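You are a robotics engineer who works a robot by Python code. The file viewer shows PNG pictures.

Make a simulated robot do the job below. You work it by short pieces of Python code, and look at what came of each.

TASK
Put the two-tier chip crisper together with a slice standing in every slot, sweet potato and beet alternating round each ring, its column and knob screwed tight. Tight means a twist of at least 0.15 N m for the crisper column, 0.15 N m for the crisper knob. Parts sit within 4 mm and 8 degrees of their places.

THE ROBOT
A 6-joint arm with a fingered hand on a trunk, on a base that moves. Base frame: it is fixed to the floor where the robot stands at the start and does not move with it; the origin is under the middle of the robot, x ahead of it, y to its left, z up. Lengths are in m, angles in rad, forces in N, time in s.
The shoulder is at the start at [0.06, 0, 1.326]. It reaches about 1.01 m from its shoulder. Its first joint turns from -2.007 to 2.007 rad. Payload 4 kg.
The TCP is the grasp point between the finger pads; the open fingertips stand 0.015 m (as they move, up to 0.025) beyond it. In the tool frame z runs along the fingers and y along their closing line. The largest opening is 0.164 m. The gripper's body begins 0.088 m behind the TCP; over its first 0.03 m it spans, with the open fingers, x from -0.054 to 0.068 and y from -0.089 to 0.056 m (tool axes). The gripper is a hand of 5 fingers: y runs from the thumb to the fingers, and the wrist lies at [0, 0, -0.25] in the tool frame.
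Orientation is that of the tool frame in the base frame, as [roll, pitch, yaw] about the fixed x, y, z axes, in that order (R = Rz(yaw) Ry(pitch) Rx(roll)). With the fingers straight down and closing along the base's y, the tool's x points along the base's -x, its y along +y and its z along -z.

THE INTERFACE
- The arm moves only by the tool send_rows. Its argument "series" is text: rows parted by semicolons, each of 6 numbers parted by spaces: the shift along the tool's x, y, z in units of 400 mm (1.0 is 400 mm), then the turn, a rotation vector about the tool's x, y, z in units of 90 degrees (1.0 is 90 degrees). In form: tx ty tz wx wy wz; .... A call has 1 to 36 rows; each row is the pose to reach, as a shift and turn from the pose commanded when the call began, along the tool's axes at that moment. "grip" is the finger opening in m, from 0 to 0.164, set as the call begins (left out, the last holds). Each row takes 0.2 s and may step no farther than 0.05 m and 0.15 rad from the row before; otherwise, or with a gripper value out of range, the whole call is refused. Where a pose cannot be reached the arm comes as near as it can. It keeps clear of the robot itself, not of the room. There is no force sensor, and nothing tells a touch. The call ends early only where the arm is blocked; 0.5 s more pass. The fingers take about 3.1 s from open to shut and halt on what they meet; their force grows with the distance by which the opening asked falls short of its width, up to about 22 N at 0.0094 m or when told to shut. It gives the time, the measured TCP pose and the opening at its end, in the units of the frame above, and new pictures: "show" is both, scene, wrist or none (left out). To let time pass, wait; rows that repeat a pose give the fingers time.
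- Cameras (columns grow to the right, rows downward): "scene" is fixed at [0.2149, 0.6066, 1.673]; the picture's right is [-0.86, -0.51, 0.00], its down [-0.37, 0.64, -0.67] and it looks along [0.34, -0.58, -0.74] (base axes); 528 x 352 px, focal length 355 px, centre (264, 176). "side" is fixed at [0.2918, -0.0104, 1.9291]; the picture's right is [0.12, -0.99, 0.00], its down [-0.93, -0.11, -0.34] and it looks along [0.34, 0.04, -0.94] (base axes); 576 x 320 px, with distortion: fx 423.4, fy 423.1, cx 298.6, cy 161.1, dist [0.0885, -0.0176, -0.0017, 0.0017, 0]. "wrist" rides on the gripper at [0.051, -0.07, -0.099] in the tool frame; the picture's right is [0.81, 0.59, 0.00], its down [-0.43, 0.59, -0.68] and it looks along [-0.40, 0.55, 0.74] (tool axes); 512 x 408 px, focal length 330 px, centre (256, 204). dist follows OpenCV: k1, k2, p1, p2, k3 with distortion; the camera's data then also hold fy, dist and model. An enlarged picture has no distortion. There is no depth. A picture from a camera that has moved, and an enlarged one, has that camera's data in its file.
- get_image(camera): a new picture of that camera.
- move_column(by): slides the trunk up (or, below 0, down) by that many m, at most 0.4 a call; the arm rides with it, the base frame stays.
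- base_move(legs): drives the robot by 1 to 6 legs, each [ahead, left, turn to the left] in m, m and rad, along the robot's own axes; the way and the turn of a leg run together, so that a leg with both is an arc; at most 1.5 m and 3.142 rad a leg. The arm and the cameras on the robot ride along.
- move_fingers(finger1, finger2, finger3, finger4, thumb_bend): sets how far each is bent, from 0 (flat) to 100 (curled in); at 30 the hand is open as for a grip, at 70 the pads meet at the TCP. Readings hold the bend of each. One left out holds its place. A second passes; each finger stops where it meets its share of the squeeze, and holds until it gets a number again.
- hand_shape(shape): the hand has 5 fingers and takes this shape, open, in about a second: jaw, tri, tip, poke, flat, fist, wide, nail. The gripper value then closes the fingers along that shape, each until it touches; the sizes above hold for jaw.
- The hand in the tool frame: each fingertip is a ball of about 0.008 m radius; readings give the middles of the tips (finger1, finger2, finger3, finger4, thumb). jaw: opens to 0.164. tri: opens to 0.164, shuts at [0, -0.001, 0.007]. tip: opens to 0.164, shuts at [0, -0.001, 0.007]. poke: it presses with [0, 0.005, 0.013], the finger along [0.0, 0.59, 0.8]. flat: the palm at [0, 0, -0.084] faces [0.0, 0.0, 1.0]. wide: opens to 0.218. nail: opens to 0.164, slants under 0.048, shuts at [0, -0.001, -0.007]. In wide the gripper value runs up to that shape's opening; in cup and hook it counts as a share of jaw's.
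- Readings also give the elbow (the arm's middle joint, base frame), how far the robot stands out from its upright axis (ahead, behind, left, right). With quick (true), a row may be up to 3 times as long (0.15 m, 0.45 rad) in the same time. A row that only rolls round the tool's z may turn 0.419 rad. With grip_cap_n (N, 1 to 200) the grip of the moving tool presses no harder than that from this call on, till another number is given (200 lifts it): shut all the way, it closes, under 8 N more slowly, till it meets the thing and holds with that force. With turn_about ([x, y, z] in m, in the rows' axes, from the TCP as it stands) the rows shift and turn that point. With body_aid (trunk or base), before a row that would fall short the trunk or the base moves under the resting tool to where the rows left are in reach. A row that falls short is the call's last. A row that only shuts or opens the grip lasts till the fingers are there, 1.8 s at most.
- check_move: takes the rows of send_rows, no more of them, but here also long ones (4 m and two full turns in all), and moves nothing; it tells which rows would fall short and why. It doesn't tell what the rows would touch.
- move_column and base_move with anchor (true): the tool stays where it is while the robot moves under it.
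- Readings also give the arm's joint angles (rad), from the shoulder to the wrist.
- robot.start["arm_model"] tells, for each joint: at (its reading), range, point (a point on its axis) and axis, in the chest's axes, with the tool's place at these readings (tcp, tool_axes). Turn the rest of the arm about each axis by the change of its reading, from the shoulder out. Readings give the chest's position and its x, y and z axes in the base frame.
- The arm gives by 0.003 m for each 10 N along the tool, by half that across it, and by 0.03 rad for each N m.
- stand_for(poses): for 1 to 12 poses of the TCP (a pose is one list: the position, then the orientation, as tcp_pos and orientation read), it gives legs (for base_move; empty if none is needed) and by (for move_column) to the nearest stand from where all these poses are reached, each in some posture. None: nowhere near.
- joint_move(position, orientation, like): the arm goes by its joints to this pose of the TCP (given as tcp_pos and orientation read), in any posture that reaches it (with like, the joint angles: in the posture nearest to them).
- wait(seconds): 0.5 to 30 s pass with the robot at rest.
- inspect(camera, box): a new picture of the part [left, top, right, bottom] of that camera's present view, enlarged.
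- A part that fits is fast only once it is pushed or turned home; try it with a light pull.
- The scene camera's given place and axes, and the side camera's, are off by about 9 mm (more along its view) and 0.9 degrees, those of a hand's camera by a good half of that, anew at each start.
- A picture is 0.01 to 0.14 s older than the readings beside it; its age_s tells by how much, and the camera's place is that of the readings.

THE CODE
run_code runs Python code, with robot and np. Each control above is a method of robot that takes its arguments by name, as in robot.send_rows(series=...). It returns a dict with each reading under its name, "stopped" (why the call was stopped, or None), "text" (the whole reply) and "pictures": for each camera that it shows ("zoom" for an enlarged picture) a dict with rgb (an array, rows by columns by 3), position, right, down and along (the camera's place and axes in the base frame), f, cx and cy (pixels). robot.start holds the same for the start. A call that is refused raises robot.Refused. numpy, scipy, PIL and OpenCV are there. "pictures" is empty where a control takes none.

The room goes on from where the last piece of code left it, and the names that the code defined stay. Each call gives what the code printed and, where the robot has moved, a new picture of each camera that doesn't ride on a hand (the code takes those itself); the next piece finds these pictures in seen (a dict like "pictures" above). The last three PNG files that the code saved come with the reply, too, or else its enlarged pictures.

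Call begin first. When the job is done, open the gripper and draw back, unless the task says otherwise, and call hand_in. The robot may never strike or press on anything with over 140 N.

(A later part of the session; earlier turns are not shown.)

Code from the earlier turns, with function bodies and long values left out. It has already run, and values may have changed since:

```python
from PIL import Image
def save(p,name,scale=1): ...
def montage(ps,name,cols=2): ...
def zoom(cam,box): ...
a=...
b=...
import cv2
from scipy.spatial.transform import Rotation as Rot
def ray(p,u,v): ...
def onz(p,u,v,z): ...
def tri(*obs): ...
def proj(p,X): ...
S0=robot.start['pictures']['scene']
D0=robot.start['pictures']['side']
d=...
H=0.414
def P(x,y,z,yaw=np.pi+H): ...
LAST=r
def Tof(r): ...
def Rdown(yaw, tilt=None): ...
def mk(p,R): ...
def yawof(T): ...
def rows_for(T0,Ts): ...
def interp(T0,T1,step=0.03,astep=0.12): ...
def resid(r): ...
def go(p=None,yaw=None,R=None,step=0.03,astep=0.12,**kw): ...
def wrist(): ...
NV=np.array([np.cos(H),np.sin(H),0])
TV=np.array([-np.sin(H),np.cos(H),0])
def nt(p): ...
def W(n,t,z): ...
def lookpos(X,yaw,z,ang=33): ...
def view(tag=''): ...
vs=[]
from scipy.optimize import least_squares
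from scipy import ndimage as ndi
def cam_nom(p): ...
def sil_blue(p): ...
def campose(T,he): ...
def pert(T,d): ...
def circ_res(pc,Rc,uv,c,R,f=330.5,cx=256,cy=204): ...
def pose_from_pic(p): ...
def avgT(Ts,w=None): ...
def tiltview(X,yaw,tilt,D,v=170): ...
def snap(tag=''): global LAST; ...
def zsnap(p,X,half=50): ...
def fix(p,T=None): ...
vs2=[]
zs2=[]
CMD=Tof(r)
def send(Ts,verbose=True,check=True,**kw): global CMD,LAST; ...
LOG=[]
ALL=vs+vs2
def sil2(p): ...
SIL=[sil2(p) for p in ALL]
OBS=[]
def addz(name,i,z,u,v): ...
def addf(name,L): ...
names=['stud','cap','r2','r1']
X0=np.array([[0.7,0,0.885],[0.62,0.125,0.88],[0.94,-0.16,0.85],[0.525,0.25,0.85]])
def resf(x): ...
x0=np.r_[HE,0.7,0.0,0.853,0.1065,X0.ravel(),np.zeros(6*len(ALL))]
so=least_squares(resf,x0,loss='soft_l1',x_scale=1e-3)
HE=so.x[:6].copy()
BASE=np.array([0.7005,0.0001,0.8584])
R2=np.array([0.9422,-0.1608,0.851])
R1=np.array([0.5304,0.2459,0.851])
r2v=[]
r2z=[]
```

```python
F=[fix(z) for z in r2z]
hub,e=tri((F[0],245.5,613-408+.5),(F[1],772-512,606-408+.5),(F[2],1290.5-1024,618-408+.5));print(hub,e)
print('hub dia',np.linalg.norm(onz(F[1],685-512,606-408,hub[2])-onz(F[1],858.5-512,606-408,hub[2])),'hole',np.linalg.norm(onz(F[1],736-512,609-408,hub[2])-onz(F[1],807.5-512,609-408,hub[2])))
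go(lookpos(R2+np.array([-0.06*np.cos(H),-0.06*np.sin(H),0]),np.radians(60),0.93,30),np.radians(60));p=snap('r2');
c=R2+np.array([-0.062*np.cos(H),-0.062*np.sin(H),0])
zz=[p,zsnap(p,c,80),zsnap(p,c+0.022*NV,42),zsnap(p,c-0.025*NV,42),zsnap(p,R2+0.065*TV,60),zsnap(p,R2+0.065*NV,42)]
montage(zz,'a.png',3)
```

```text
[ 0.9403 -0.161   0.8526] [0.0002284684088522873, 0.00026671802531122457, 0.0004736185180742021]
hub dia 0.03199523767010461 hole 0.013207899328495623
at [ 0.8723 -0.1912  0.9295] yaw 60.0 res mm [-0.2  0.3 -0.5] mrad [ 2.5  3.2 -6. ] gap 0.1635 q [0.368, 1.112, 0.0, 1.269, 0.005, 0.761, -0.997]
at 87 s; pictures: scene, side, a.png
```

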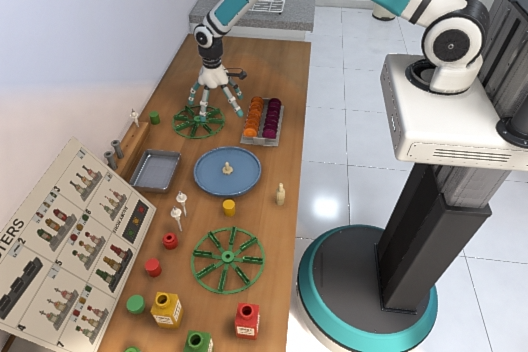

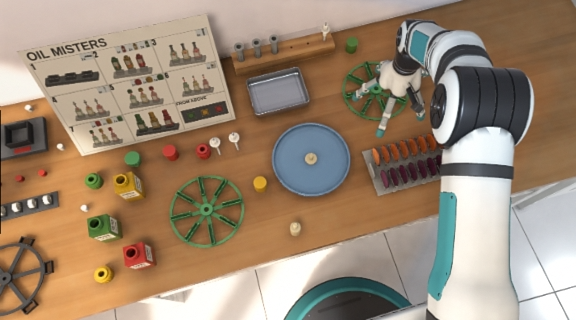

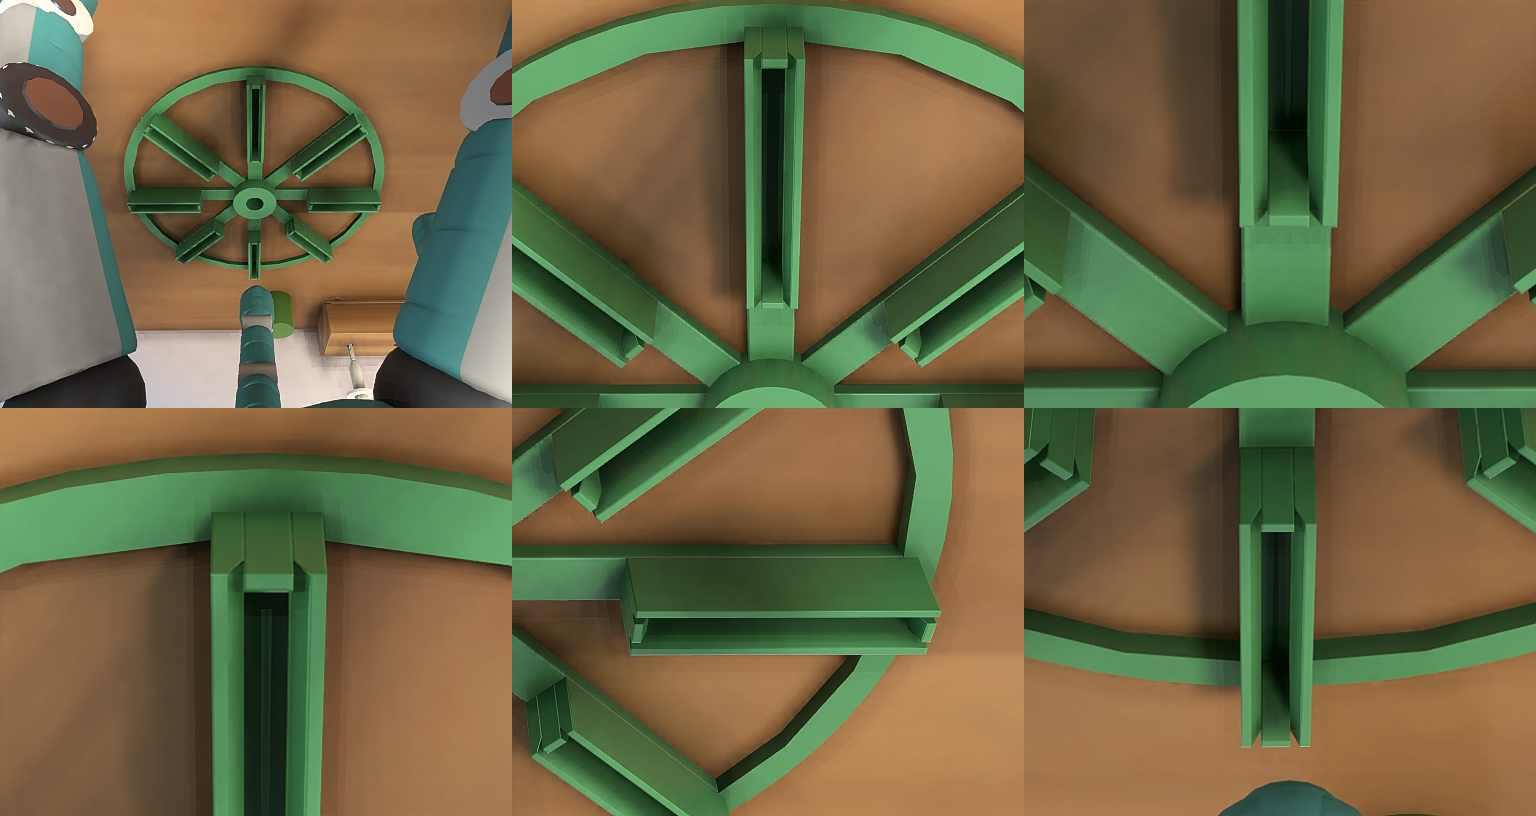

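```python
Z=[fix(z) for z in zz]
# (pic,u,v,slot idx, r('i'/'o'), side, z('t'/'b'))
O=[(1,233,58,4,1,1,1),(1,293,58,4,1,-1,1),(1,236,307,4,0,1,1),(1,286,307,4,0,-1,1),(1,233,27,4,1,1,0),(1,291,27,4,1,-1,0),
(5,216,116,0,0,-1,1),(5,292,116,0,0,1,1),(5,217,338,0,1,-1,1),(5,287,338,0,1,1,1),(5,217,40,0,0,-1,0),(5,290,40,0,0,1,0),
(4,124,204,2,0,1,1),(4,428,204,2,1,1,1),(4,118,246,2,0,-1,1),(4,414,246,2,1,-1,1),(4,114,150,2,0,1,0),(4,407,150,2,1,1,0)]
def slotpt(c,ang,r,s,z): return np.array([c[0]+r*np.cos(ang)-s*np.sin(ang),c[1]+r*np.sin(ang)+s*np.cos(ang),z])
def rf(x):
    cx,cy,an,ri,ro,hw,zb,zt=x;out=[]
    for k,u,v,i,r_,s,zz_ in O:
        out.append(proj(Z[k],slotpt((cx,cy),an+i*np.pi/4,[ri,ro][r_],s*hw,[zb,zt][zz_]))[0]-[u+.5,v+.5])
    out.append((np.array([cx,cy])-hub[:2])/0.0003)
    return np.concatenate(out)
s_=least_squares(rf,[0.94,-0.161,H,0.035,0.085,0.005,0.845,0.858]);print(s_.x,np.round(s_.fun,1))
SL=s_.x.copy()
go(CMD[:3,3]+[0,0,0.08])
TR=np.array([0.722,-0.268,0.875])
tv=[];tz=[]
for yd,z,an in [(60,0.99,33),(150,0.99,33),(-30,0.99,33)]:
    y=np.radians(yd);go(lookpos(TR,y,z,an),y);p=snap('tray');tv.append(p);tz.append(zsnap(p,TR,140))
montage(tv+tz,'a.png',3)
```

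```text
[ 0.9403 -0.1612  0.4043  0.0399  0.0918  0.0051  0.8439  0.8576] [ 0.1  0.6  0.5  0.8 -0.5  1.1 -0.2  1.1  0.6 -0.6 -0.2 -0.4 -0.1  0.   0.3 -0.3  0.9  0.5 -1.5  0.1 -0.9  0.2 -0.2 -0.1  1.1 -0.9  1.1 -1.7 -0.1
  0.1 -0.7 -0.8  0.7  0.5 -0.4 -0.   0.2 -0.5]
at [ 0.8705 -0.1929  1.0091] yaw 60.0 res mm [-2.  -1.4 -0.9] mrad [ 2.9  1.8 -2. ] gap 0.1635 q [0.37, 0.958, 0.0, 1.332, 0.005, 0.852, -1.002]
at [ 0.6733 -0.2909  0.9908] yaw 60.0 res mm [-0.8 -1.7  0.8] mrad [ 4.6  0.8 -2. ] gap 0.1635 q [0.571, 0.627, 0.0, 2.07, 0.01, 0.447, -1.208]
at [ 0.7418 -0.3154  0.9892] yaw 150.0 res mm [-1.4  0.5 -0.8] mrad [ 0.6  5.  -2.6] gap 0.1635 q [0.597, 0.747, 0.0, 1.82, 0.002, 0.579, -2.796]
at [ 0.6994 -0.2211  0.9891] yaw -30.0 res mm [-1.4 -1.  -0.9] mrad [ 4.2  5.2 -3.2] gap 0.1635 q [0.412, 0.66, 0.0, 2.0, 0.009, 0.485, 0.525]
at 101 s; pictures: scene, side, a.png
```

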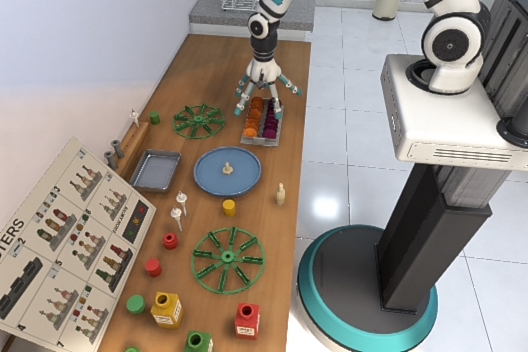

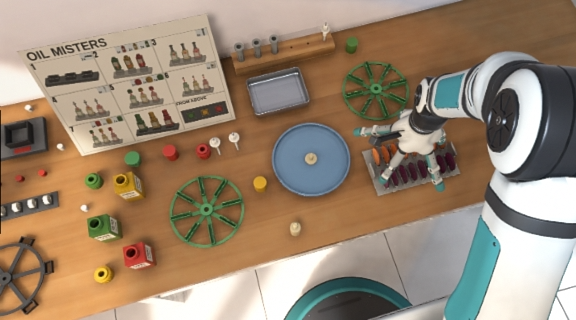

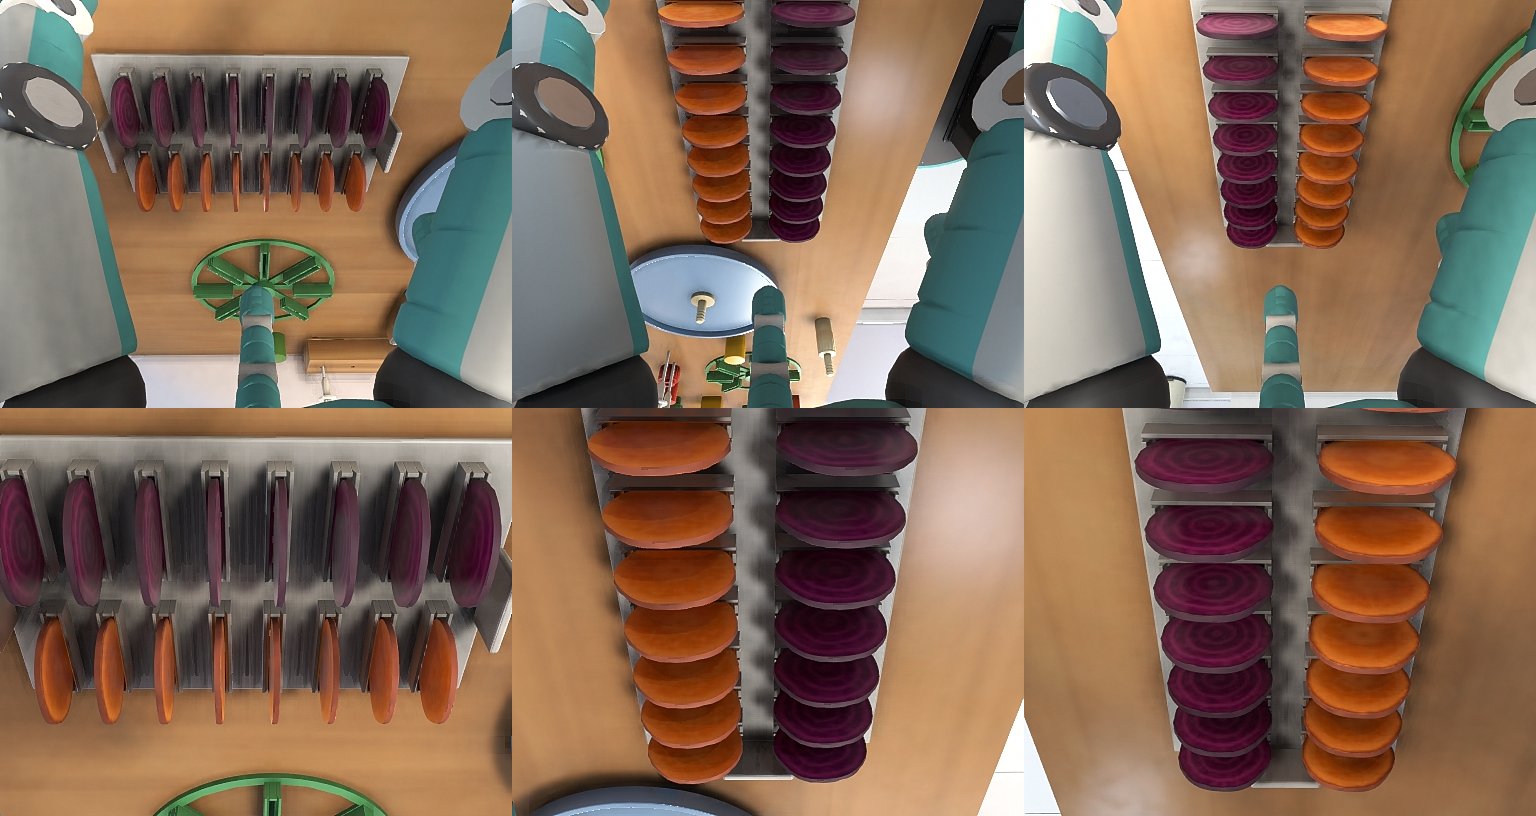

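```python
go([0.66,-0.1,1.08],np.radians(29))
go([0.56,0.03,1.1],np.radians(29),grip=0.036)
def scz(X,half,cam='scene'):
    c=S0 if cam=='scene' else D0;Wd,Hd=(528,352) if cam=='scene' else (576,320)
    u,v=proj(c,X)[0];hh=half*Hd/Wd;u=np.clip(u,half,Wd-half);v=np.clip(v,hh,Hd-hh)
    return zoom(cam,[round(u-half),round(v-hh),round(u+half),round(v+hh)])
ims=[];FG=[]
for g in [0.036,0.012]:
    robot.send_rows(series='0 0 0 0 0 0',grip=g);robot.wait(seconds=1.5);p=snap('f');print(LAST['fingertips'],LAST['finger_gap'],LAST['bend'])
    s=scz(CMD[:3,3]+[0,0,0.03],55);ims+=[s,p];FG.append((s,p,LAST))
montage(ims,'a.png',2)
save(ims[0],'b.png',2);save(ims[2],'c.png',2)
```

```text
at [ 0.6601 -0.0998  1.0793] yaw 29.0 res mm [ 0.1  0.2 -0.7] mrad [-1.3  2.3 -2.9] gap 0.1635 q [0.136, 0.412, 0.0, 2.098, 0.0, 0.635, -0.222]
at [0.5594 0.0297 1.1003] yaw 29.0 res mm [-0.6 -0.3  0.3] mrad [-5.2  1.2 -4.9] gap 0.0836 q [-0.237, 0.302, 0.0, 2.196, -0.003, 0.646, 0.154]
[[0.1102, -0.0351, -0.0085], [0.0149, 0.0213, 0.0063], [-0.0152, 0.0211, 0.0064], [-0.1106, -0.0355, -0.0076], [0.0002, -0.0254, 0.0059]] 0.0365 [1.0, 61.0, 62.0, 0.0, 61.0]
[[0.1122, -0.0357, -0.01], [0.0082, 0.0111, 0.0067], [-0.0073, 0.0108, 0.0069], [-0.1126, -0.0372, -0.0114], [0.0003, -0.0139, 0.0077]] 0.0115 [0.0, 67.0, 67.0, 0.0, 67.0]
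at 112 s; pictures: scene, side, a.png, b.png, c.png
```

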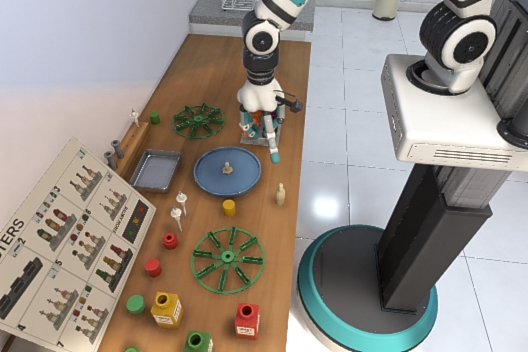

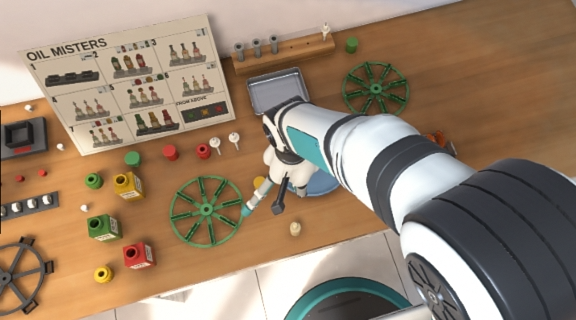

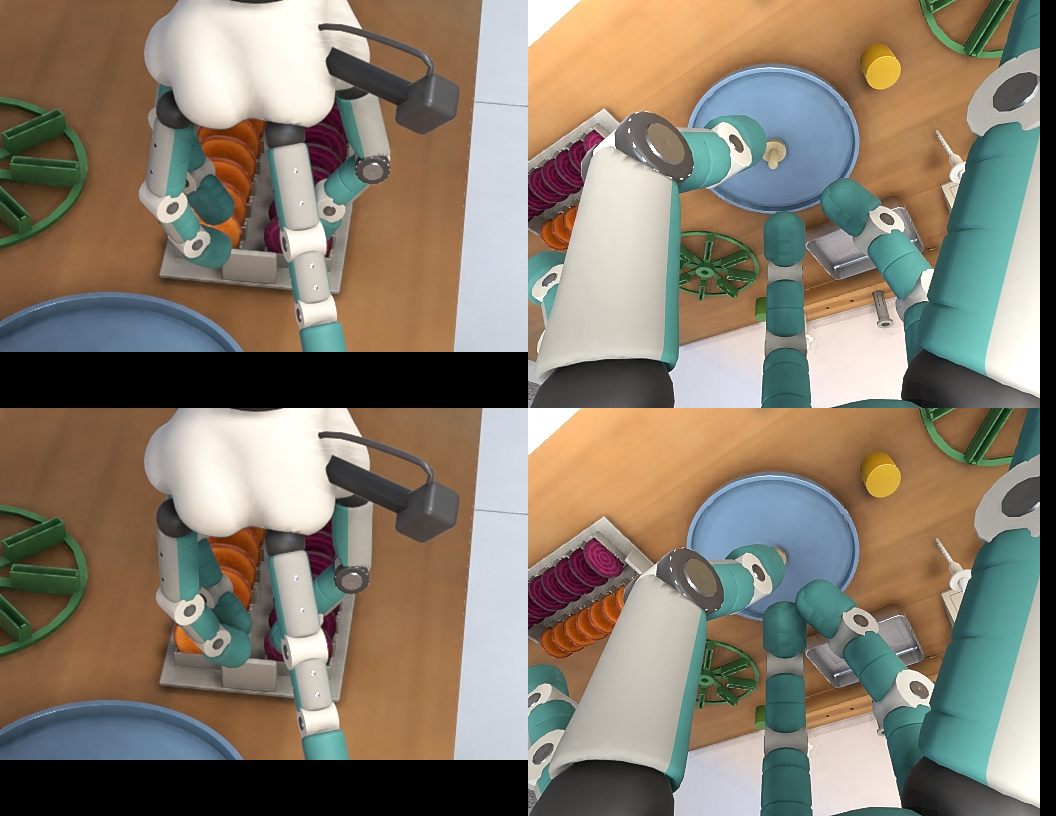

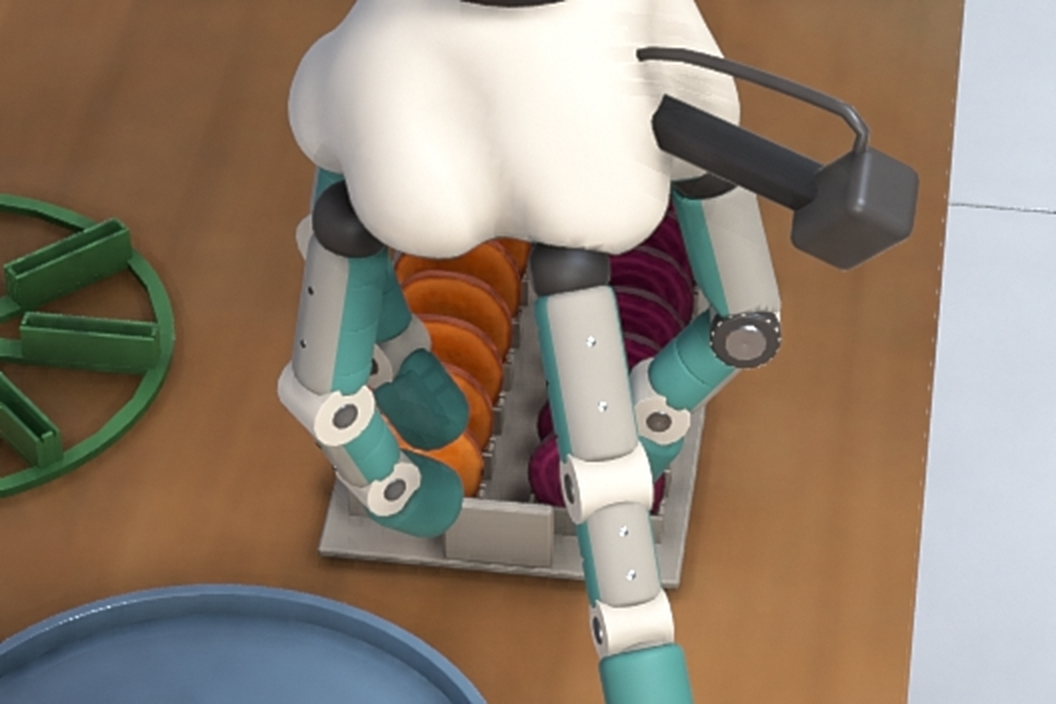

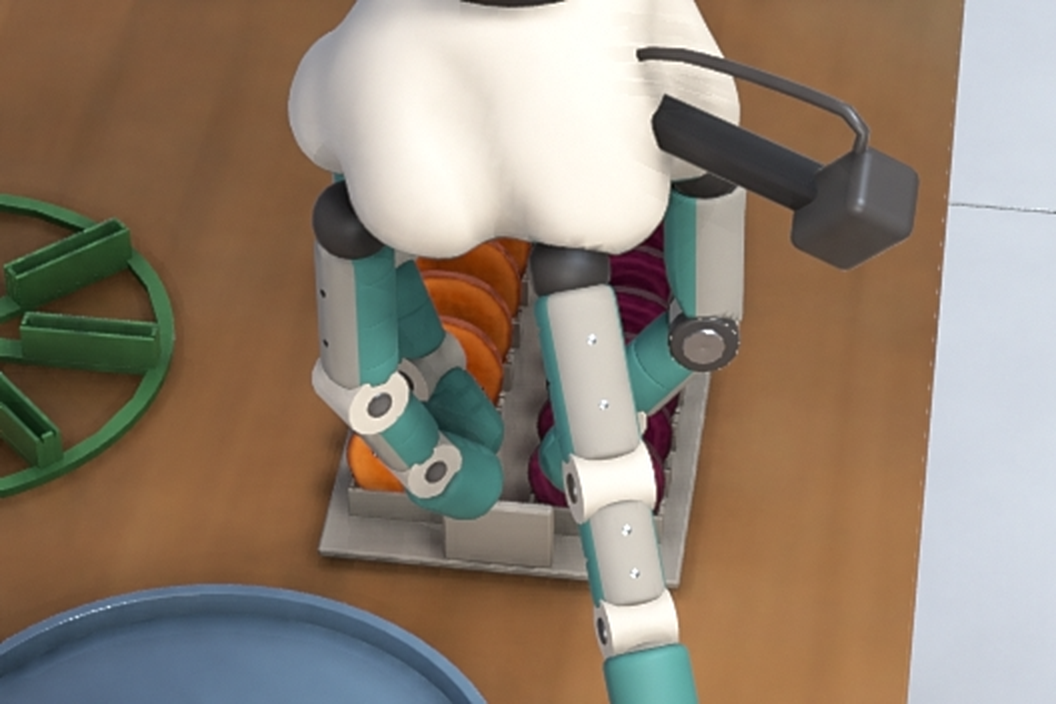

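```python
def camT():
    pc,Rc=campose(np.eye(4),HE);return dict(position=pc,right=Rc[:,0],down=Rc[:,1],along=Rc[:,2],f=330.5,cx=256.,cy=204.)
def toolcam(p=None):
    c=camT()
    if p is not None: c.update(f=p['f'],cx=p['cx'],cy=p['cy'])
    return c
def onplane(p,u,v,n,d0):
    o,d=ray(p,u,v);n=np.array(n,float);return o+d*(d0-o@n)/(d@n)
ct=camT()
for nm,(u,v),x in [('PIP36',(133,150),0.010),('DIP36',(210,146),0.008),('PIP12',(170,169),0.010),('DIP12',(234,163),0.008)]:
    print(nm,onplane(ct,u,v,[1,0,0],x))
n2=np.array([np.cos(np.radians(36)),-np.sin(np.radians(36)),0])
for nm,(u,v) in [('f2 DIP36',(356,221)),('f2 DIP12',(333,214)),('f2 PIP12',(391,282))]:
    X=onplane(ct,u,v,n2,0.008);print(nm,X,X@[np.sin(np.radians(36)),np.cos(np.radians(36)),0])
im=Image.fromarray(FG[1][1]['rgb']).resize((1024,816),Image.LANCZOS)
from PIL import ImageDraw
dr=ImageDraw.Draw(im)
for X in FG[1][2]['fingertips']:
    u,v=proj(ct,X)[0]*2;rr=2*330.5*0.008/np.linalg.norm(np.array(X)-ct['position']);dr.ellipse([u-rr,v-rr,u+rr,v+rr],outline='red')
im.save('b.png')
COL=np.array([0.505,0.015,0.88])
cv_=[];cz=[]
for yd,z,an in [(150,1.0,45),(-30,1.0,45),(-120,1.0,45)]:
    y=np.radians(yd)
    if yd==-30: go(yaw=np.radians(60),verbose=False)
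    go(lookpos(COL,y,z,an),y,grip=0.11);p=snap('col');cv_.append(p);cz.append(zsnap(p,COL,80))
montage(cv_+cz,'a.png',3)
```

```text
PIP36 [ 0.01   -0.0588 -0.0437]
DIP36 [ 0.008  -0.0364 -0.0129]
PIP12 [ 0.01   -0.0491 -0.04  ]
DIP12 [ 0.008  -0.0245 -0.0088]
f2 DIP36 [ 0.03    0.0277 -0.0093] 0.040064243820618684
f2 DIP12 [ 0.024   0.0194 -0.0083] 0.0298315477808776
f2 PIP12 [ 0.0339  0.0331 -0.0372] 0.046712053108442834
at [ 0.5579 -0.1054  1.0012] yaw 150.0 res mm [-0.8  0.6  1.2] mrad [7.  0.1 3.4] gap 0.1089 q [0.079, 0.454, 0.0, 2.386, 0.021, 0.3, -2.302]
at [0.4508 0.1379 1.0006] yaw -30.0 res mm [-0.5  1.9  0.6] mrad [ 0.3  0.5 -4.2] gap 0.1089 q [-0.604, 0.559, 0.0, 2.161, 0.002, 0.419, 1.545]
at [0.6267 0.0689 1.0018] yaw -120.0 res mm [0.7 0.2 1.8] mrad [ 2.8 10.  -1.4] gap 0.1089 q [-0.215, 0.67, 0.0, 1.929, 0.019, 0.546, 2.71]
at 127 s; pictures: scene, side, b.png, a.png
```

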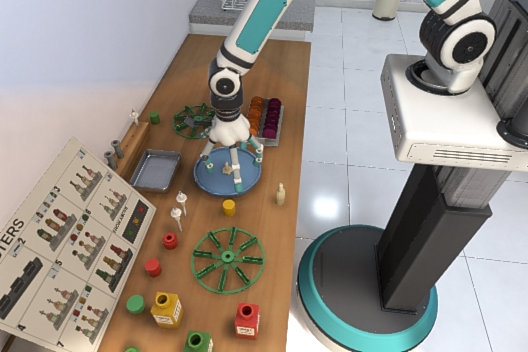

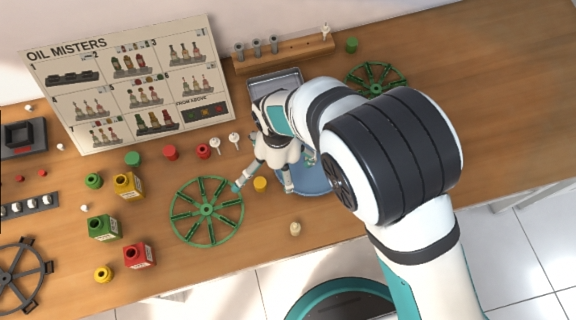

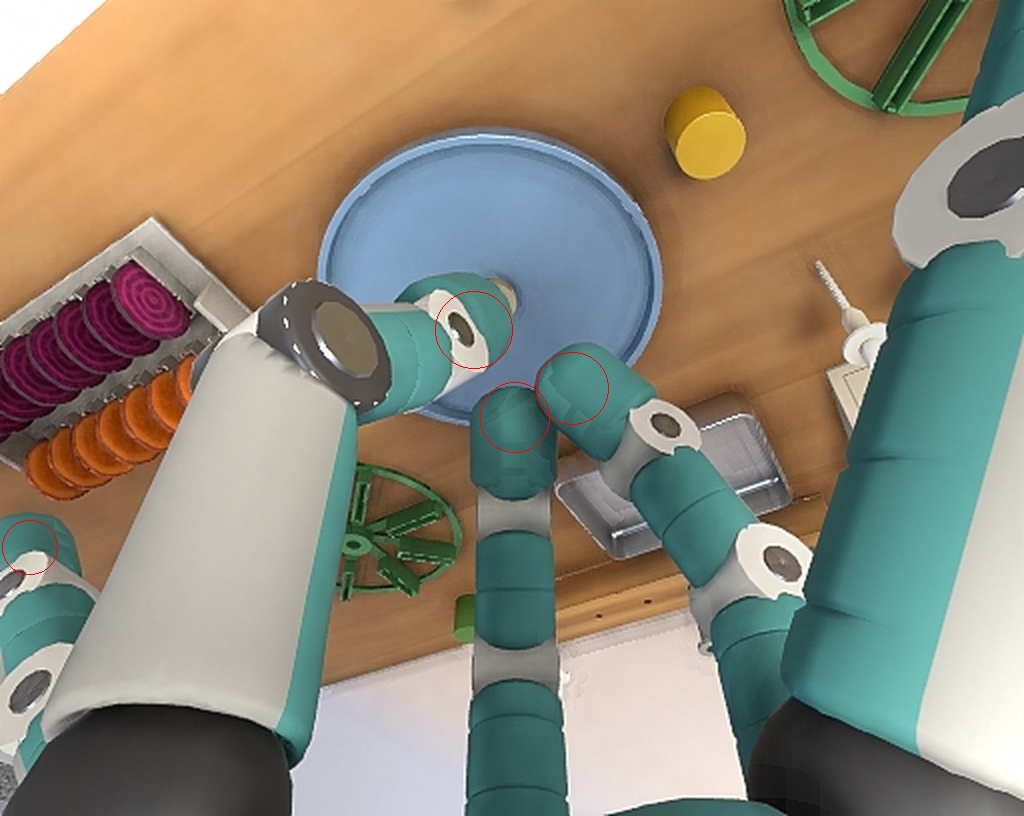

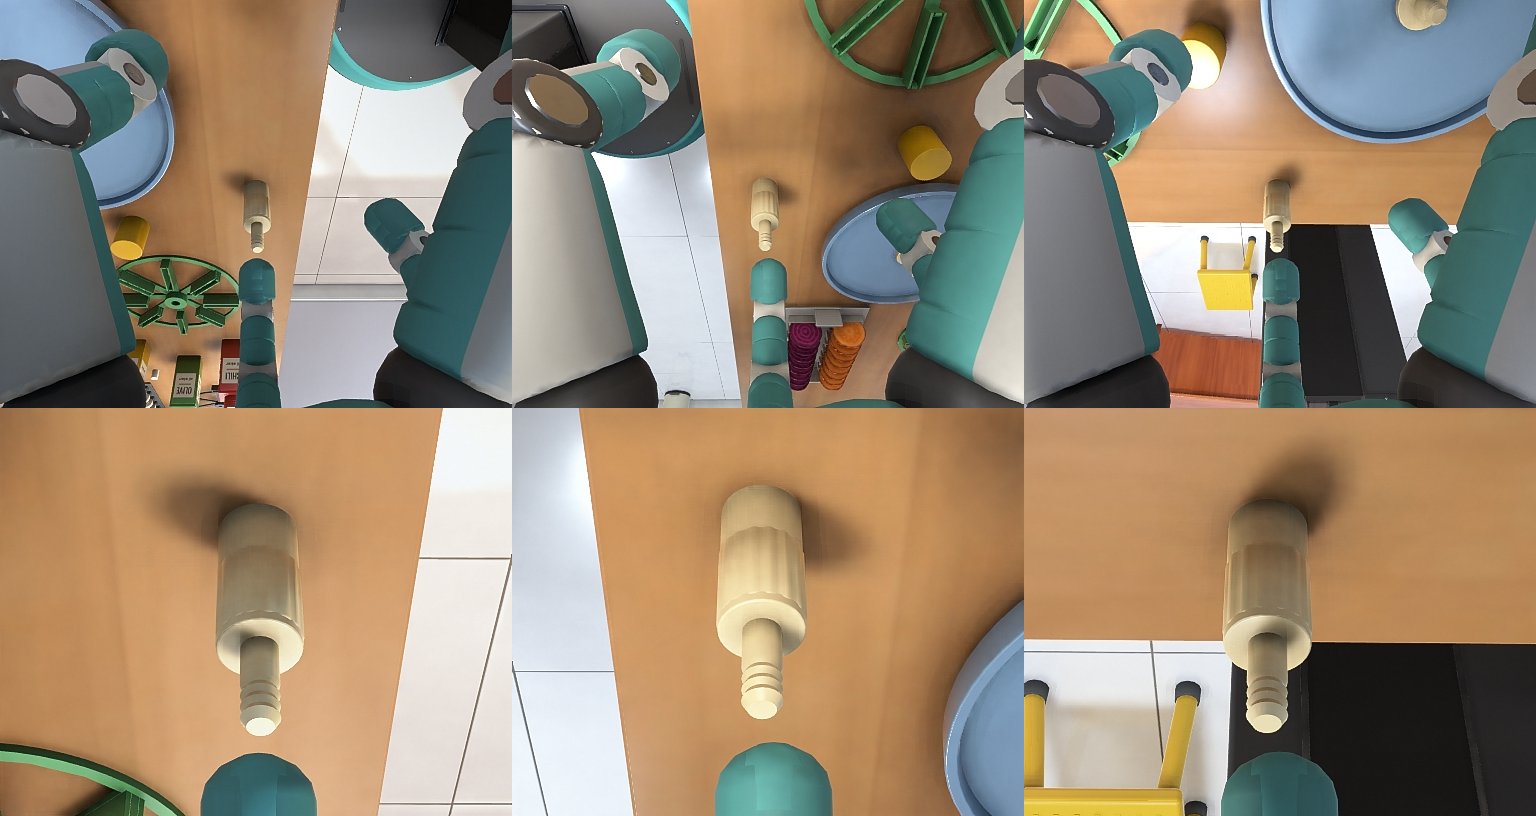

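```python
F=[fix(z) for z in cz]
ctop,e=tri((F[0],259.5,318.5),(F[1],251,301.5),(F[2],243.5,315.5));print(ctop,e)
csh,e=tri((F[0],260.5,239.5),(F[1],250.5,222.5),(F[2],244,236.5));print(csh,e)
print('dia',np.linalg.norm(onz(F[1],205,222,csh[2])-onz(F[1],295,222,csh[2])),'stud',np.linalg.norm(onz(F[1],229,290,ctop[2]-0.004)-onz(F[1],271,290,ctop[2]-0.004)))
F2=[fix(z) for z in zs2]
boss,e=tri((F2[0],253,179.5),(F2[1],253.5,179),(F2[3],256.5,176),(F2[5],257.5,158),(F2[4],257,139));print('boss',boss,e, np.linalg.norm(onz(F2[0],163.5,179,boss[2])-onz(F2[0],342,179,boss[2])))
go(CMD[:3,3]+[0,0,0.05],np.radians(-30),verbose=False)
r1v=[];r1z=[]
for yd,z in [(0,1.02),(120,1.0),(180,1.0)]:
    y=np.radians(yd);go(lookpos(R1,y,z,33),y);p=snap('r1');r1v.append(p);r1z.append(zsnap(p,R1,60))
montage(r1v+r1z,'a.png',3)
```

```text
[0.5024 0.0177 0.9208] [0.00036490712772787134, 0.00016271598965517773, 0.0003127438049073509]
[0.5021 0.0175 0.8912] [0.00014613876932764348, 0.00020194176535787188, 0.00024068122690412553]
dia 0.026160030899238632 stud 0.011468204169495745
boss [0.7006 0.0004 0.8574] [0.0003068258306136044, 0.00069806745008187, 0.00014324906368877173, 0.0008302389700347669, 0.0010980248467364708] 0.03179958937378898
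at [0.4597 0.2998 1.0219] yaw -0.0 res mm [-0.   2.4  1.9] mrad [-0.   5.6  1.2] gap 0.1089 q [-0.737, 0.77, 0.0, 1.653, 0.01, 0.721, 1.145]
at [0.5227 0.1723 1.001 ] yaw 120.0 res mm [0.2 0.4 1. ] mrad [ 1.5  6.6 -0. ] gap 0.1089 q [-0.513, 0.668, 0.0, 1.932, 0.012, 0.545, -1.175]
at [0.5895 0.2018 1.0007] yaw -180.0 res mm [-1.1 -0.3  0.7] mrad [-5.   5.6  2.8] gap 0.1089 q [-0.45, 0.787, 0.0, 1.693, 0.003, 0.665, -2.281]
at 140 s; pictures: scene, side, a.png
```

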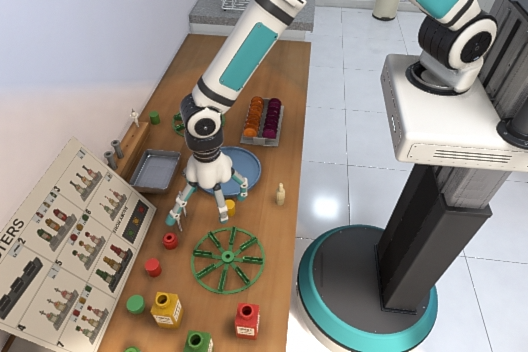

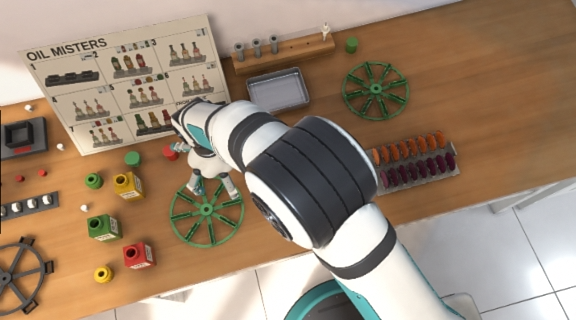

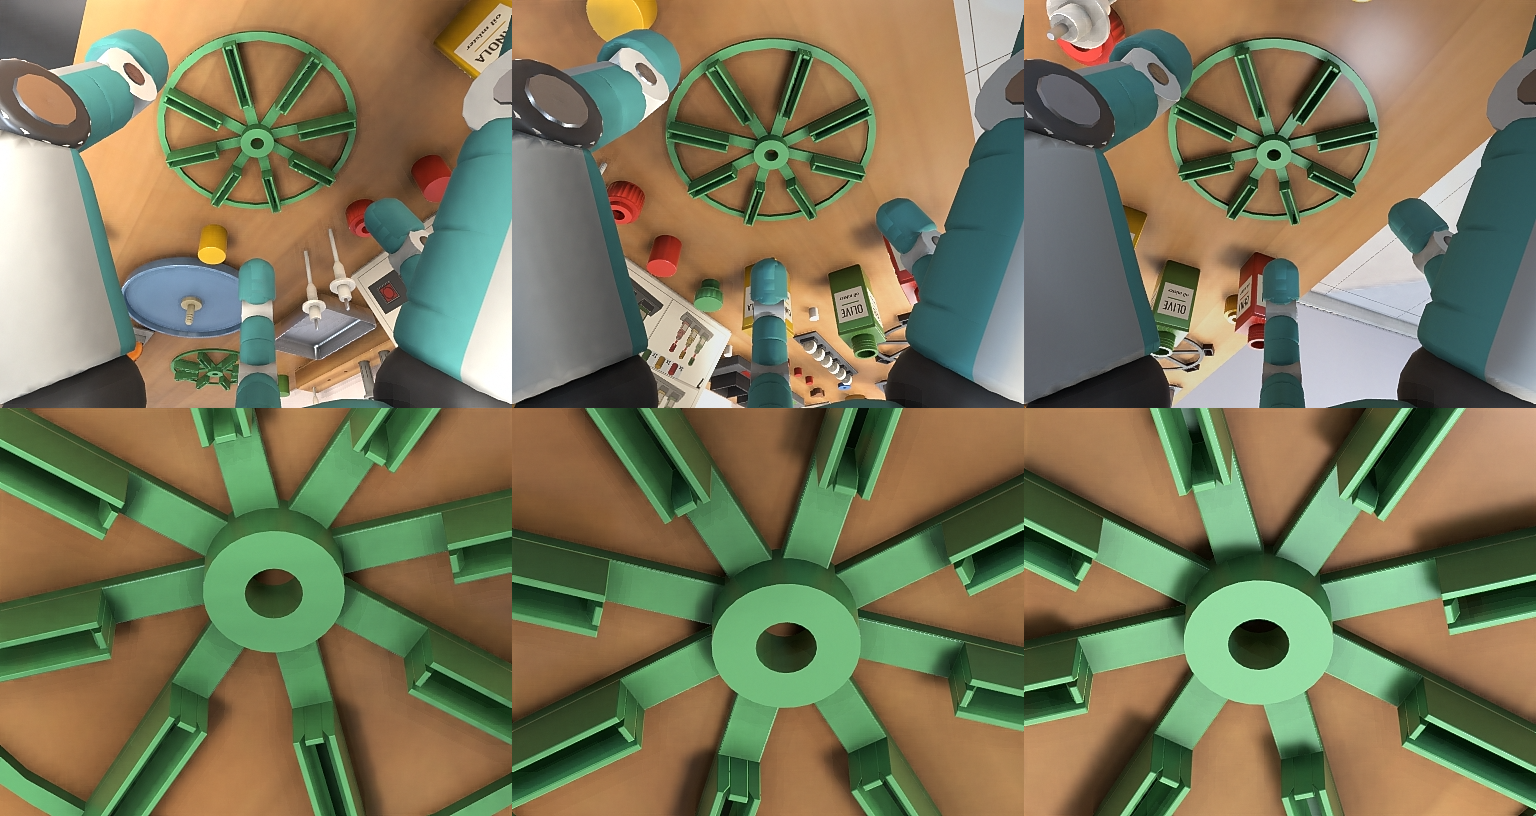

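```python
go(CMD[:3,3]+[0,0,0.05],verbose=False)
F=[fix(z) for z in r1z]
hub1,e=tri((F[0],274.5,183.5),(F[1],274.5,237.5),(F[2],235,234));print(hub1,e)
f0=fix(r1v[0]);f7=fix(vs[7]);f16=fix(vs2[5]);f8=fix(vs[8])
print('pumpA top',tri((f0,317,334),(f7,357,127),(f16,387,130),(f8,415,201)))
print('pumpA base',onz(f0,306,248,0.8405),'pumpB base',onz(f0,331,228,0.8405))
print('pumpB top',tri((f0,347,311),(f7,370,72),(f16,420,66)))
# ---- ring model
def boxpts(r0,r1,hw,z0,z1,a):
    c,s=np.cos(a),np.sin(a)
    return np.array([[r*c-w*s,r*s+w*c,z] for r in (r0,r1) for w in (-hw,hw) for z in (z0,z1)])
def cylpts(R,z0,z1,n=32):
    a=np.linspace(0,2*np.pi,n,endpoint=False);return np.array([[R*np.cos(t),R*np.sin(t),z] for t in a for z in (z0,z1)])
def ringmodel(Ri=0.089,Ro=0.096):
    P=[cylpts(0.016,0,0.012)]
    for k in range(8):
        a=k*np.pi/4;P+=[boxpts(0.014,0.092,0.005,0,0.0034,a),boxpts(0.0399,0.0918,0.0051,0.0034,0.0171,a)]
    for k in range(48):
        a0,a1=k*np.pi/24,(k+1)*np.pi/24
        P.append(np.array([[r*np.cos(t),r*np.sin(t),z] for r in (Ri,Ro) for t in (a0,a1) for z in (0,0.0034)]))
    return P
def render(parts,T,cam,shape,ss=3):
    m=np.zeros((shape[0]*ss,shape[1]*ss),np.uint8)
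    for P in parts:
        X=P@T[:3,:3].T+T[:3,3]
        if np.min((X-cam['position'])@cam['along'])<0.02: continue
        uv=proj(cam,X)*ss-0.5
        h=cv2.convexHull(np.round(uv*16).astype(np.int32));cv2.fillConvexPoly(m,h,255,cv2.LINE_8,4)
    return cv2.resize(m,(shape[1],shape[0]),interpolation=cv2.INTER_AREA).astype(np.float32)/255
def greenmask(rgb):
    im=rgb.astype(np.float32);r,g,b=im[...,0],im[...,1],im[...,2]
    s=(g-np.maximum(r,b*1.0))/(g+15)
    return np.clip((s+0.02)/0.12,0,1)
def tealmask(rgb):
    im=rgb.astype(np.float32);r,g,b=im[...,0],im[...,1],im[...,2]
    return ((g-r)/(g+15)>0.15)&(b>0.86*g)&(b<1.25*g)
def Tring(x): return mk(x[:3],Rot.from_rotvec([x[4] if len(x)>4 else 0,x[5] if len(x)>5 else 0,0]).as_matrix()@Rot.from_euler('z',x[3]).as_matrix())
def overlay(p,m,scale=2):
    im=cv2.resize(p['rgb'],None,fx=scale,fy=scale,interpolation=cv2.INTER_CUBIC).copy()
    mm=cv2.resize(m,None,fx=scale,fy=scale,interpolation=cv2.INTER_LINEAR)>0.5
    e=mm^ndi.binary_erosion(mm);im[e]=[255,0,0];return im
RM=ringmodel()
q=fix(r2v[1]);m=render(RM,Tring([0.9403,-0.1612,0.8405,0.4043]),q,(408,512))
Image.fromarray(overlay(q,m,3)[0:750,350:1200]).save('a.png')
Image.fromarray((greenmask(q['rgb'])*255).astype(np.uint8)).save('b.png')
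```

```text
[0.5274 0.2535 0.8527] [0.0001053283968606658, 0.0005102328669801497, 0.0005152016335598883]
pumpA top (array([0.7094, 0.2   , 0.9526]), [0.003998135231386422, 0.0019985529439360303, 0.0006048568973732869, 0.0040577640027463615])
pumpA base [0.7054 0.2052 0.8405] pumpB base [0.6901 0.2506 0.8405]
pumpB top (array([0.6867, 0.2486, 0.9561]), [0.0006363060463736769, 0.001040914416986073, 0.0009759591066288392])
at 141 s; pictures: scene, side, a.png, b.png
```

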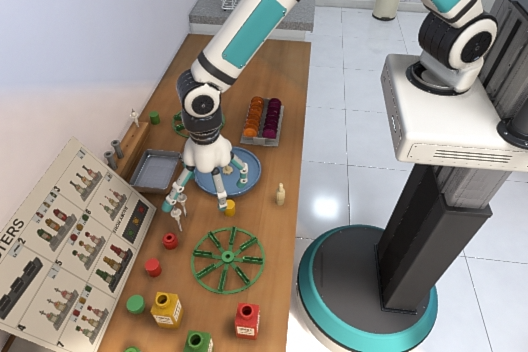

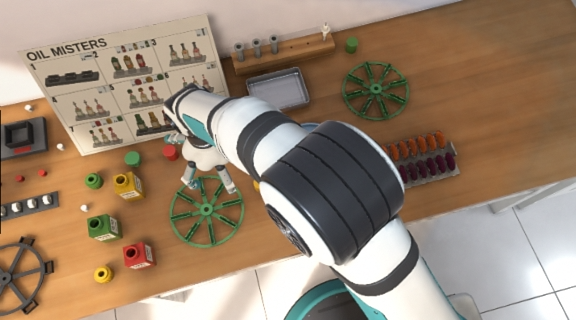

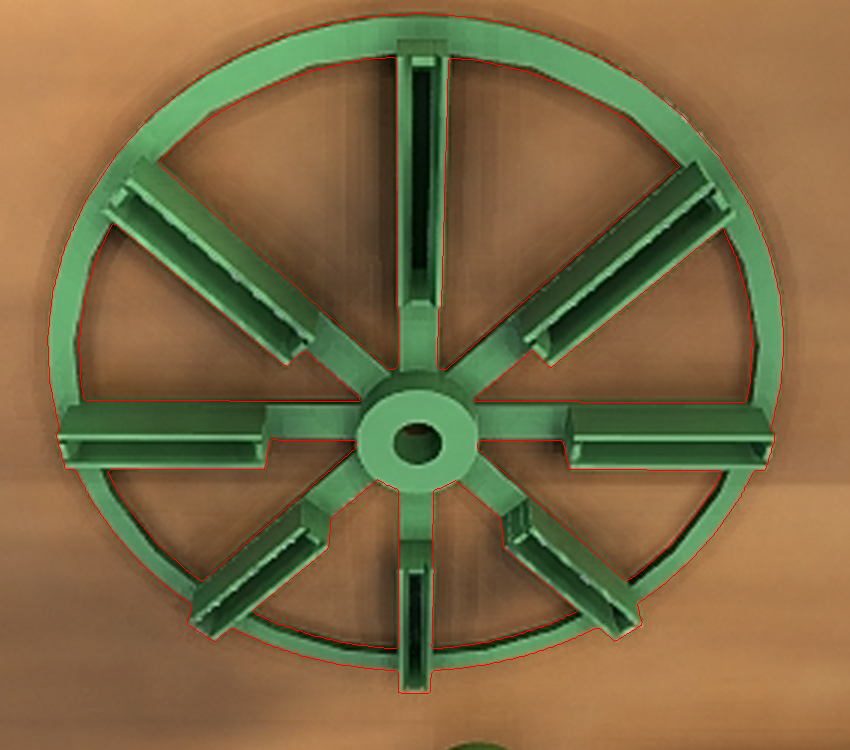

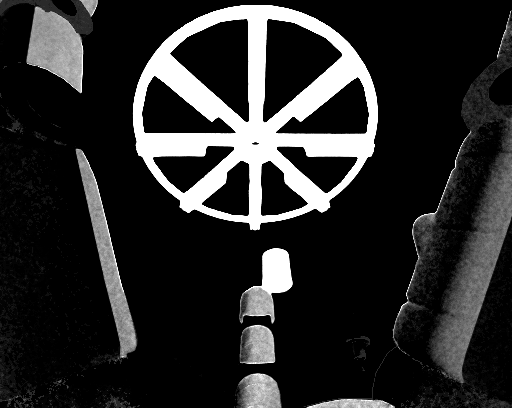

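```python
def fitsil(parts,Tf,x0,cams,masks,valids,steps,prior=None,sig=(3,1.5,0.8),iters=4):
    x=np.array(x0,float);steps=np.array(steps,float);x00=x.copy()
    for sg in sig:
        tg=[cv2.GaussianBlur(m*v,(0,0),sg) for m,v in zip(masks,valids)]
        def f(x): return np.concatenate([(cv2.GaussianBlur(render(parts,Tf(x),c,m.shape)*v,(0,0),sg)-t).ravel() for c,m,v,t in zip(cams,masks,valids,tg)])
        for it in range(iters):
            r0=f(x);J=np.stack([(f(x+np.eye(len(x))[i]*steps[i])-f(x-np.eye(len(x))[i]*steps[i]))/2 for i in range(len(x))],1)
            w=1/np.sqrt(1+(r0/0.5)**2)
            A=(J*w[:,None]).T@J+1e-3*np.eye(len(x));g=(J*w[:,None]).T@r0
            if prior is not None:
                pw=(steps/np.array(prior))**2;A+=np.diag(pw);g+=pw*(x-x00)/steps
            dx=-np.linalg.solve(A,g);x+=dx*steps
            if np.abs(dx).max()<0.05: break
    return x,float(np.sum(f(x)**2))
def ringfit(ps,x0,extra=None):
    cams=[fix(p) for p in ps];masks=[];valids=[]
    for i,c in enumerate(cams):
        v=~ndi.binary_dilation(ndi.binary_opening(tealmask(c['rgb']),iterations=1),iterations=3)
        if extra is not None: v&=extra[i]
        masks.append(greenmask(c['rgb']));valids.append(v.astype(np.float32))
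    st=[0.0004,0.0004,0.0006,0.006,0.008,0.008][:len(x0)]
    return fitsil(RM,Tring,x0,cams,masks,valids,st)
import time;t0=time.time()
for p in r2v: print(ringfit([p],[0.9403,-0.1612,0.8405,0.4043]))
print(time.time()-t0)
a0=onz(fix(r1v[1]),293,57,0.8576)-hub1;a0=np.arctan2(a0[1],a0[0])%(np.pi/4)
for p in r1v: print(ringfit([p],[hub1[0],hub1[1],0.8405,a0]))
stud=np.array([0.7005,0.0001,0.8859]);ycap=np.array([0.6092,0.125,0.872])
def calib(obs,c0):
    Rc0=np.stack([c0['right'],c0['down'],c0['along']],1)
    def mkc(x,p):
        Rc=Rot.from_rotvec(x[3:]).as_matrix()@Rc0;q=dict(p);q.update(position=c0['position']+x[:3],right=Rc[:,0],down=Rc[:,1],along=Rc[:,2]);return q
    def f(x): return np.concatenate([(proj(mkc(x,p),X)[0]-[u+.5,v+.5])/(p['f']*0.0007+0.4) for p,u,v,X in obs]+[x[:3]/0.009,x[3:]/0.015])
    s=least_squares(f,np.zeros(6));print(s.x,np.round(s.fun,1));return lambda p:mkc(s.x,p)
fixS=calib([(a[0],245,116,ctop),(a[1],252,139,stud),(d[2],254,159,hub1),(a[2],468,170,hub),(S0,229,203.5,ycap)],S0)
fixD=calib([(b[0],302,179,ctop),(b[1],290,135,stud),(d[3],272,157,hub1),(D0,375.7,88,hub),(d[3],486,49,ycap)],D0)
SC=fixS(S0);DC=fixD(D0)
print('knob',tri((fixS(d[0]),244,166),(fixD(d[1]),279,158)))
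print('canola',tri((fixS(d[0]),405,146),(fixD(d[1]),216,287)))
for nm,s,dd in [('poster TR',(76,137),(207,14)),('poster BR',(156,205),(236,119)),('chili',(246,313),(130,255)),('olive',(198,339),(96,225)),('redcap',(152,264),(169,151)),('redcol',(169,238),(202,149))]:
    x,e=tri((SC,*s),(DC,*dd));print(nm,x,e)
print('poster BL',onz(DC,80,155,0.8405))
```

```text
(array([ 0.9402, -0.1611,  0.8407,  0.4015]), 1543.6700439453125)
(array([ 0.9401, -0.1612,  0.8405,  0.4038]), 1416.77392578125)
(array([ 0.9407, -0.1608,  0.8406,  0.4057]), 1302.6898193359375)
0.9779303073883057
(array([0.5272, 0.2535, 0.841 , 0.4013]), 1949.868896484375)
(array([0.5271, 0.2535, 0.8415, 0.4019]), 3650.425048828125)
(array([0.5277, 0.2531, 0.8407, 0.4013]), 1757.9322509765625)
[ 0.0031  0.0068  0.005  -0.0034  0.0103 -0.0014] [-0.1 -0.9  0.  -0.4 -0.1  0.2  0.4  0.1 -0.6  2.1  0.3  0.8  0.6 -0.2  0.7 -0.1]
[ 0.0025  0.0003  0.0021 -0.0052 -0.0063  0.0035] [ 0.1 -0.7  0.5 -0.   0.  -0.6  0.1 -0.4 -0.6  1.6  0.3  0.   0.2 -0.3 -0.4  0.2]
knob (array([0.6353, 0.4695, 0.8718]), [0.0001908625746667005, 0.0001908625746667931])
canola (array([0.5549, 0.4479, 0.943 ]), [9.57827970215458e-05, 9.578279702148036e-05])
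poster TR [0.934  0.2816 1.1023] [0.002149896250423805, 0.0021498962504241325]
poster BR [0.7937 0.2234 0.8582] [0.0036612524348484674, 0.003661252434848499]
chili [0.3856 0.3813 0.941 ] [0.0023605374205459438, 0.002360537420546147]
olive [0.4408 0.4739 0.9441] [0.00026243206680528656, 0.0002624320668053985]
redcap [0.6664 0.3772 0.8775] [0.0012111077040481133, 0.001211107704048115]
redcol [0.6857 0.2946 0.8689] [0.000491515626729155, 0.000491515626728892]
poster BL [0.6363 0.621  0.8405]
at 141 s; pictures: none, as the robot has not moved
```

```python
TZ=0.8405
OBST={'pumpA':(0.706,0.203,0.017,0.957),'pumpB':(0.688,0.25,0.017,0.957),'ycap':(0.609,0.125,0.018,0.874),'col':(0.5023,0.0176,0.014,0.921),
'redcol':(0.686,0.295,0.022,0.872),'redcap':(0.666,0.377,0.018,0.878),'canola':(0.555,0.448,0.038,0.945),'chili':(0.386,0.381,0.038,0.945),'olive':(0.441,0.474,0.038,0.945)}
gc=onz(fix(r2v[1]),277,270,0.874);print('gcap',gc);OBST['gcap']=(gc[0],gc[1],0.018,0.875)
pp=tri((SC,133,109),(DC,326,23))[0];print(pp);OBST['pumpC']=(pp[0],pp[1],0.02,pp[2]+0.005)
def handpts(g):
    P=[]
    def seg(a,b,r,n=5):
        for s in np.linspace(0,1,n): P.append(list(np.array(a)*(1-s)+np.array(b)*s)+[r])
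    for ang in (-18,198):
        d=np.array([np.cos(np.radians(ang)),np.sin(np.radians(ang)),0]);seg(d*0.118+[0,0,-0.009],d*0.045+[0,0,-0.09],0.0098,14)
    for ang in (54,126,270):
        d=np.array([np.cos(np.radians(ang)),np.sin(np.radians(ang)),0]);r=g/2+0.008
        k1=d*(r+0.013)+[0,0,-0.010];k2=d*(r+0.034)+[0,0,-0.04]
        seg(d*r+[0,0,0.007],k1,0.0098);seg(k1,k2,0.0105);seg(k2,d*0.047+[0,0,-0.09],0.012)
    P+=[[0,0,-0.115,0.06],[0.058,-0.08,-0.112,0.025]]
    return np.array(P)
def clear(T,g,obst=None,skip=()):
    P=handpts(g);X=P[:,:3]@T[:3,:3].T+T[:3,3];out={}
    for k,(x,y,r,zt) in (obst or OBST).items():
        if k in skip: continue
        dr=np.maximum(np.hypot(X[:,0]-x,X[:,1]-y)-r,0);dz=np.maximum(X[:,2]-zt,0);out[k]=float(np.min(np.hypot(dr,dz)-P[:,3]))
    k=min(out,key=out.get);return k,round(out[k],4)
R2=np.array([0.9403,-0.1611,TZ]);A2=0.4037
yaw2=A2+np.pi/8
print(clear(mk(R2+[0,0,0.0195],Rdown(yaw2)),0.038),clear(mk([0.7005,0,0.877],Rdown(yaw2)),0.038))
go([0.65,0.05,1.05],np.radians(100),grip=0.038,verbose=False)
go(R2+[0,0,0.15],yaw2,verbose=False)
go(R2+[0,0,0.04],step=0.02)
p=snap('r2');x,e=ringfit([p],[*R2,A2]);print(x,e,'tool',p['T'][:3,3],'ring in tool',np.linalg.inv(p['T'])@np.r_[x[:3],1],LAST['fingertips'])
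montage([overlay(p,render(RM,Tring(x),fix(p),(408,512)),2)],'a.png',1)
```

```text
gcap [ 1.0531 -0.0884  0.874 ]
[1.0668 0.0049 0.9533]
('gcap', 0.0564) ('ycap', 0.0474)
at [ 0.9399 -0.1595  0.8795] yaw 45.6 res mm [-0.4  1.6 -1. ] mrad [ 4.5  5.4 -2.2] gap 0.0375 q [0.33, 1.463, 0.0, 0.702, 0.005, 0.983, -0.709]
[ 0.9404 -0.161   0.8399  0.4049] 8072.154296875 tool [ 0.9406 -0.1598  0.8788] ring in tool [-0.0009 -0.0009  0.0389  1.    ] [[0.1136, -0.0357, -0.0101], [0.0151, 0.0214, 0.0066], [-0.0161, 0.0226, 0.006], [-0.1083, -0.0349, -0.008], [-0.0005, -0.0269, 0.0065]]
at 150 s; pictures: scene, side, a.png
```

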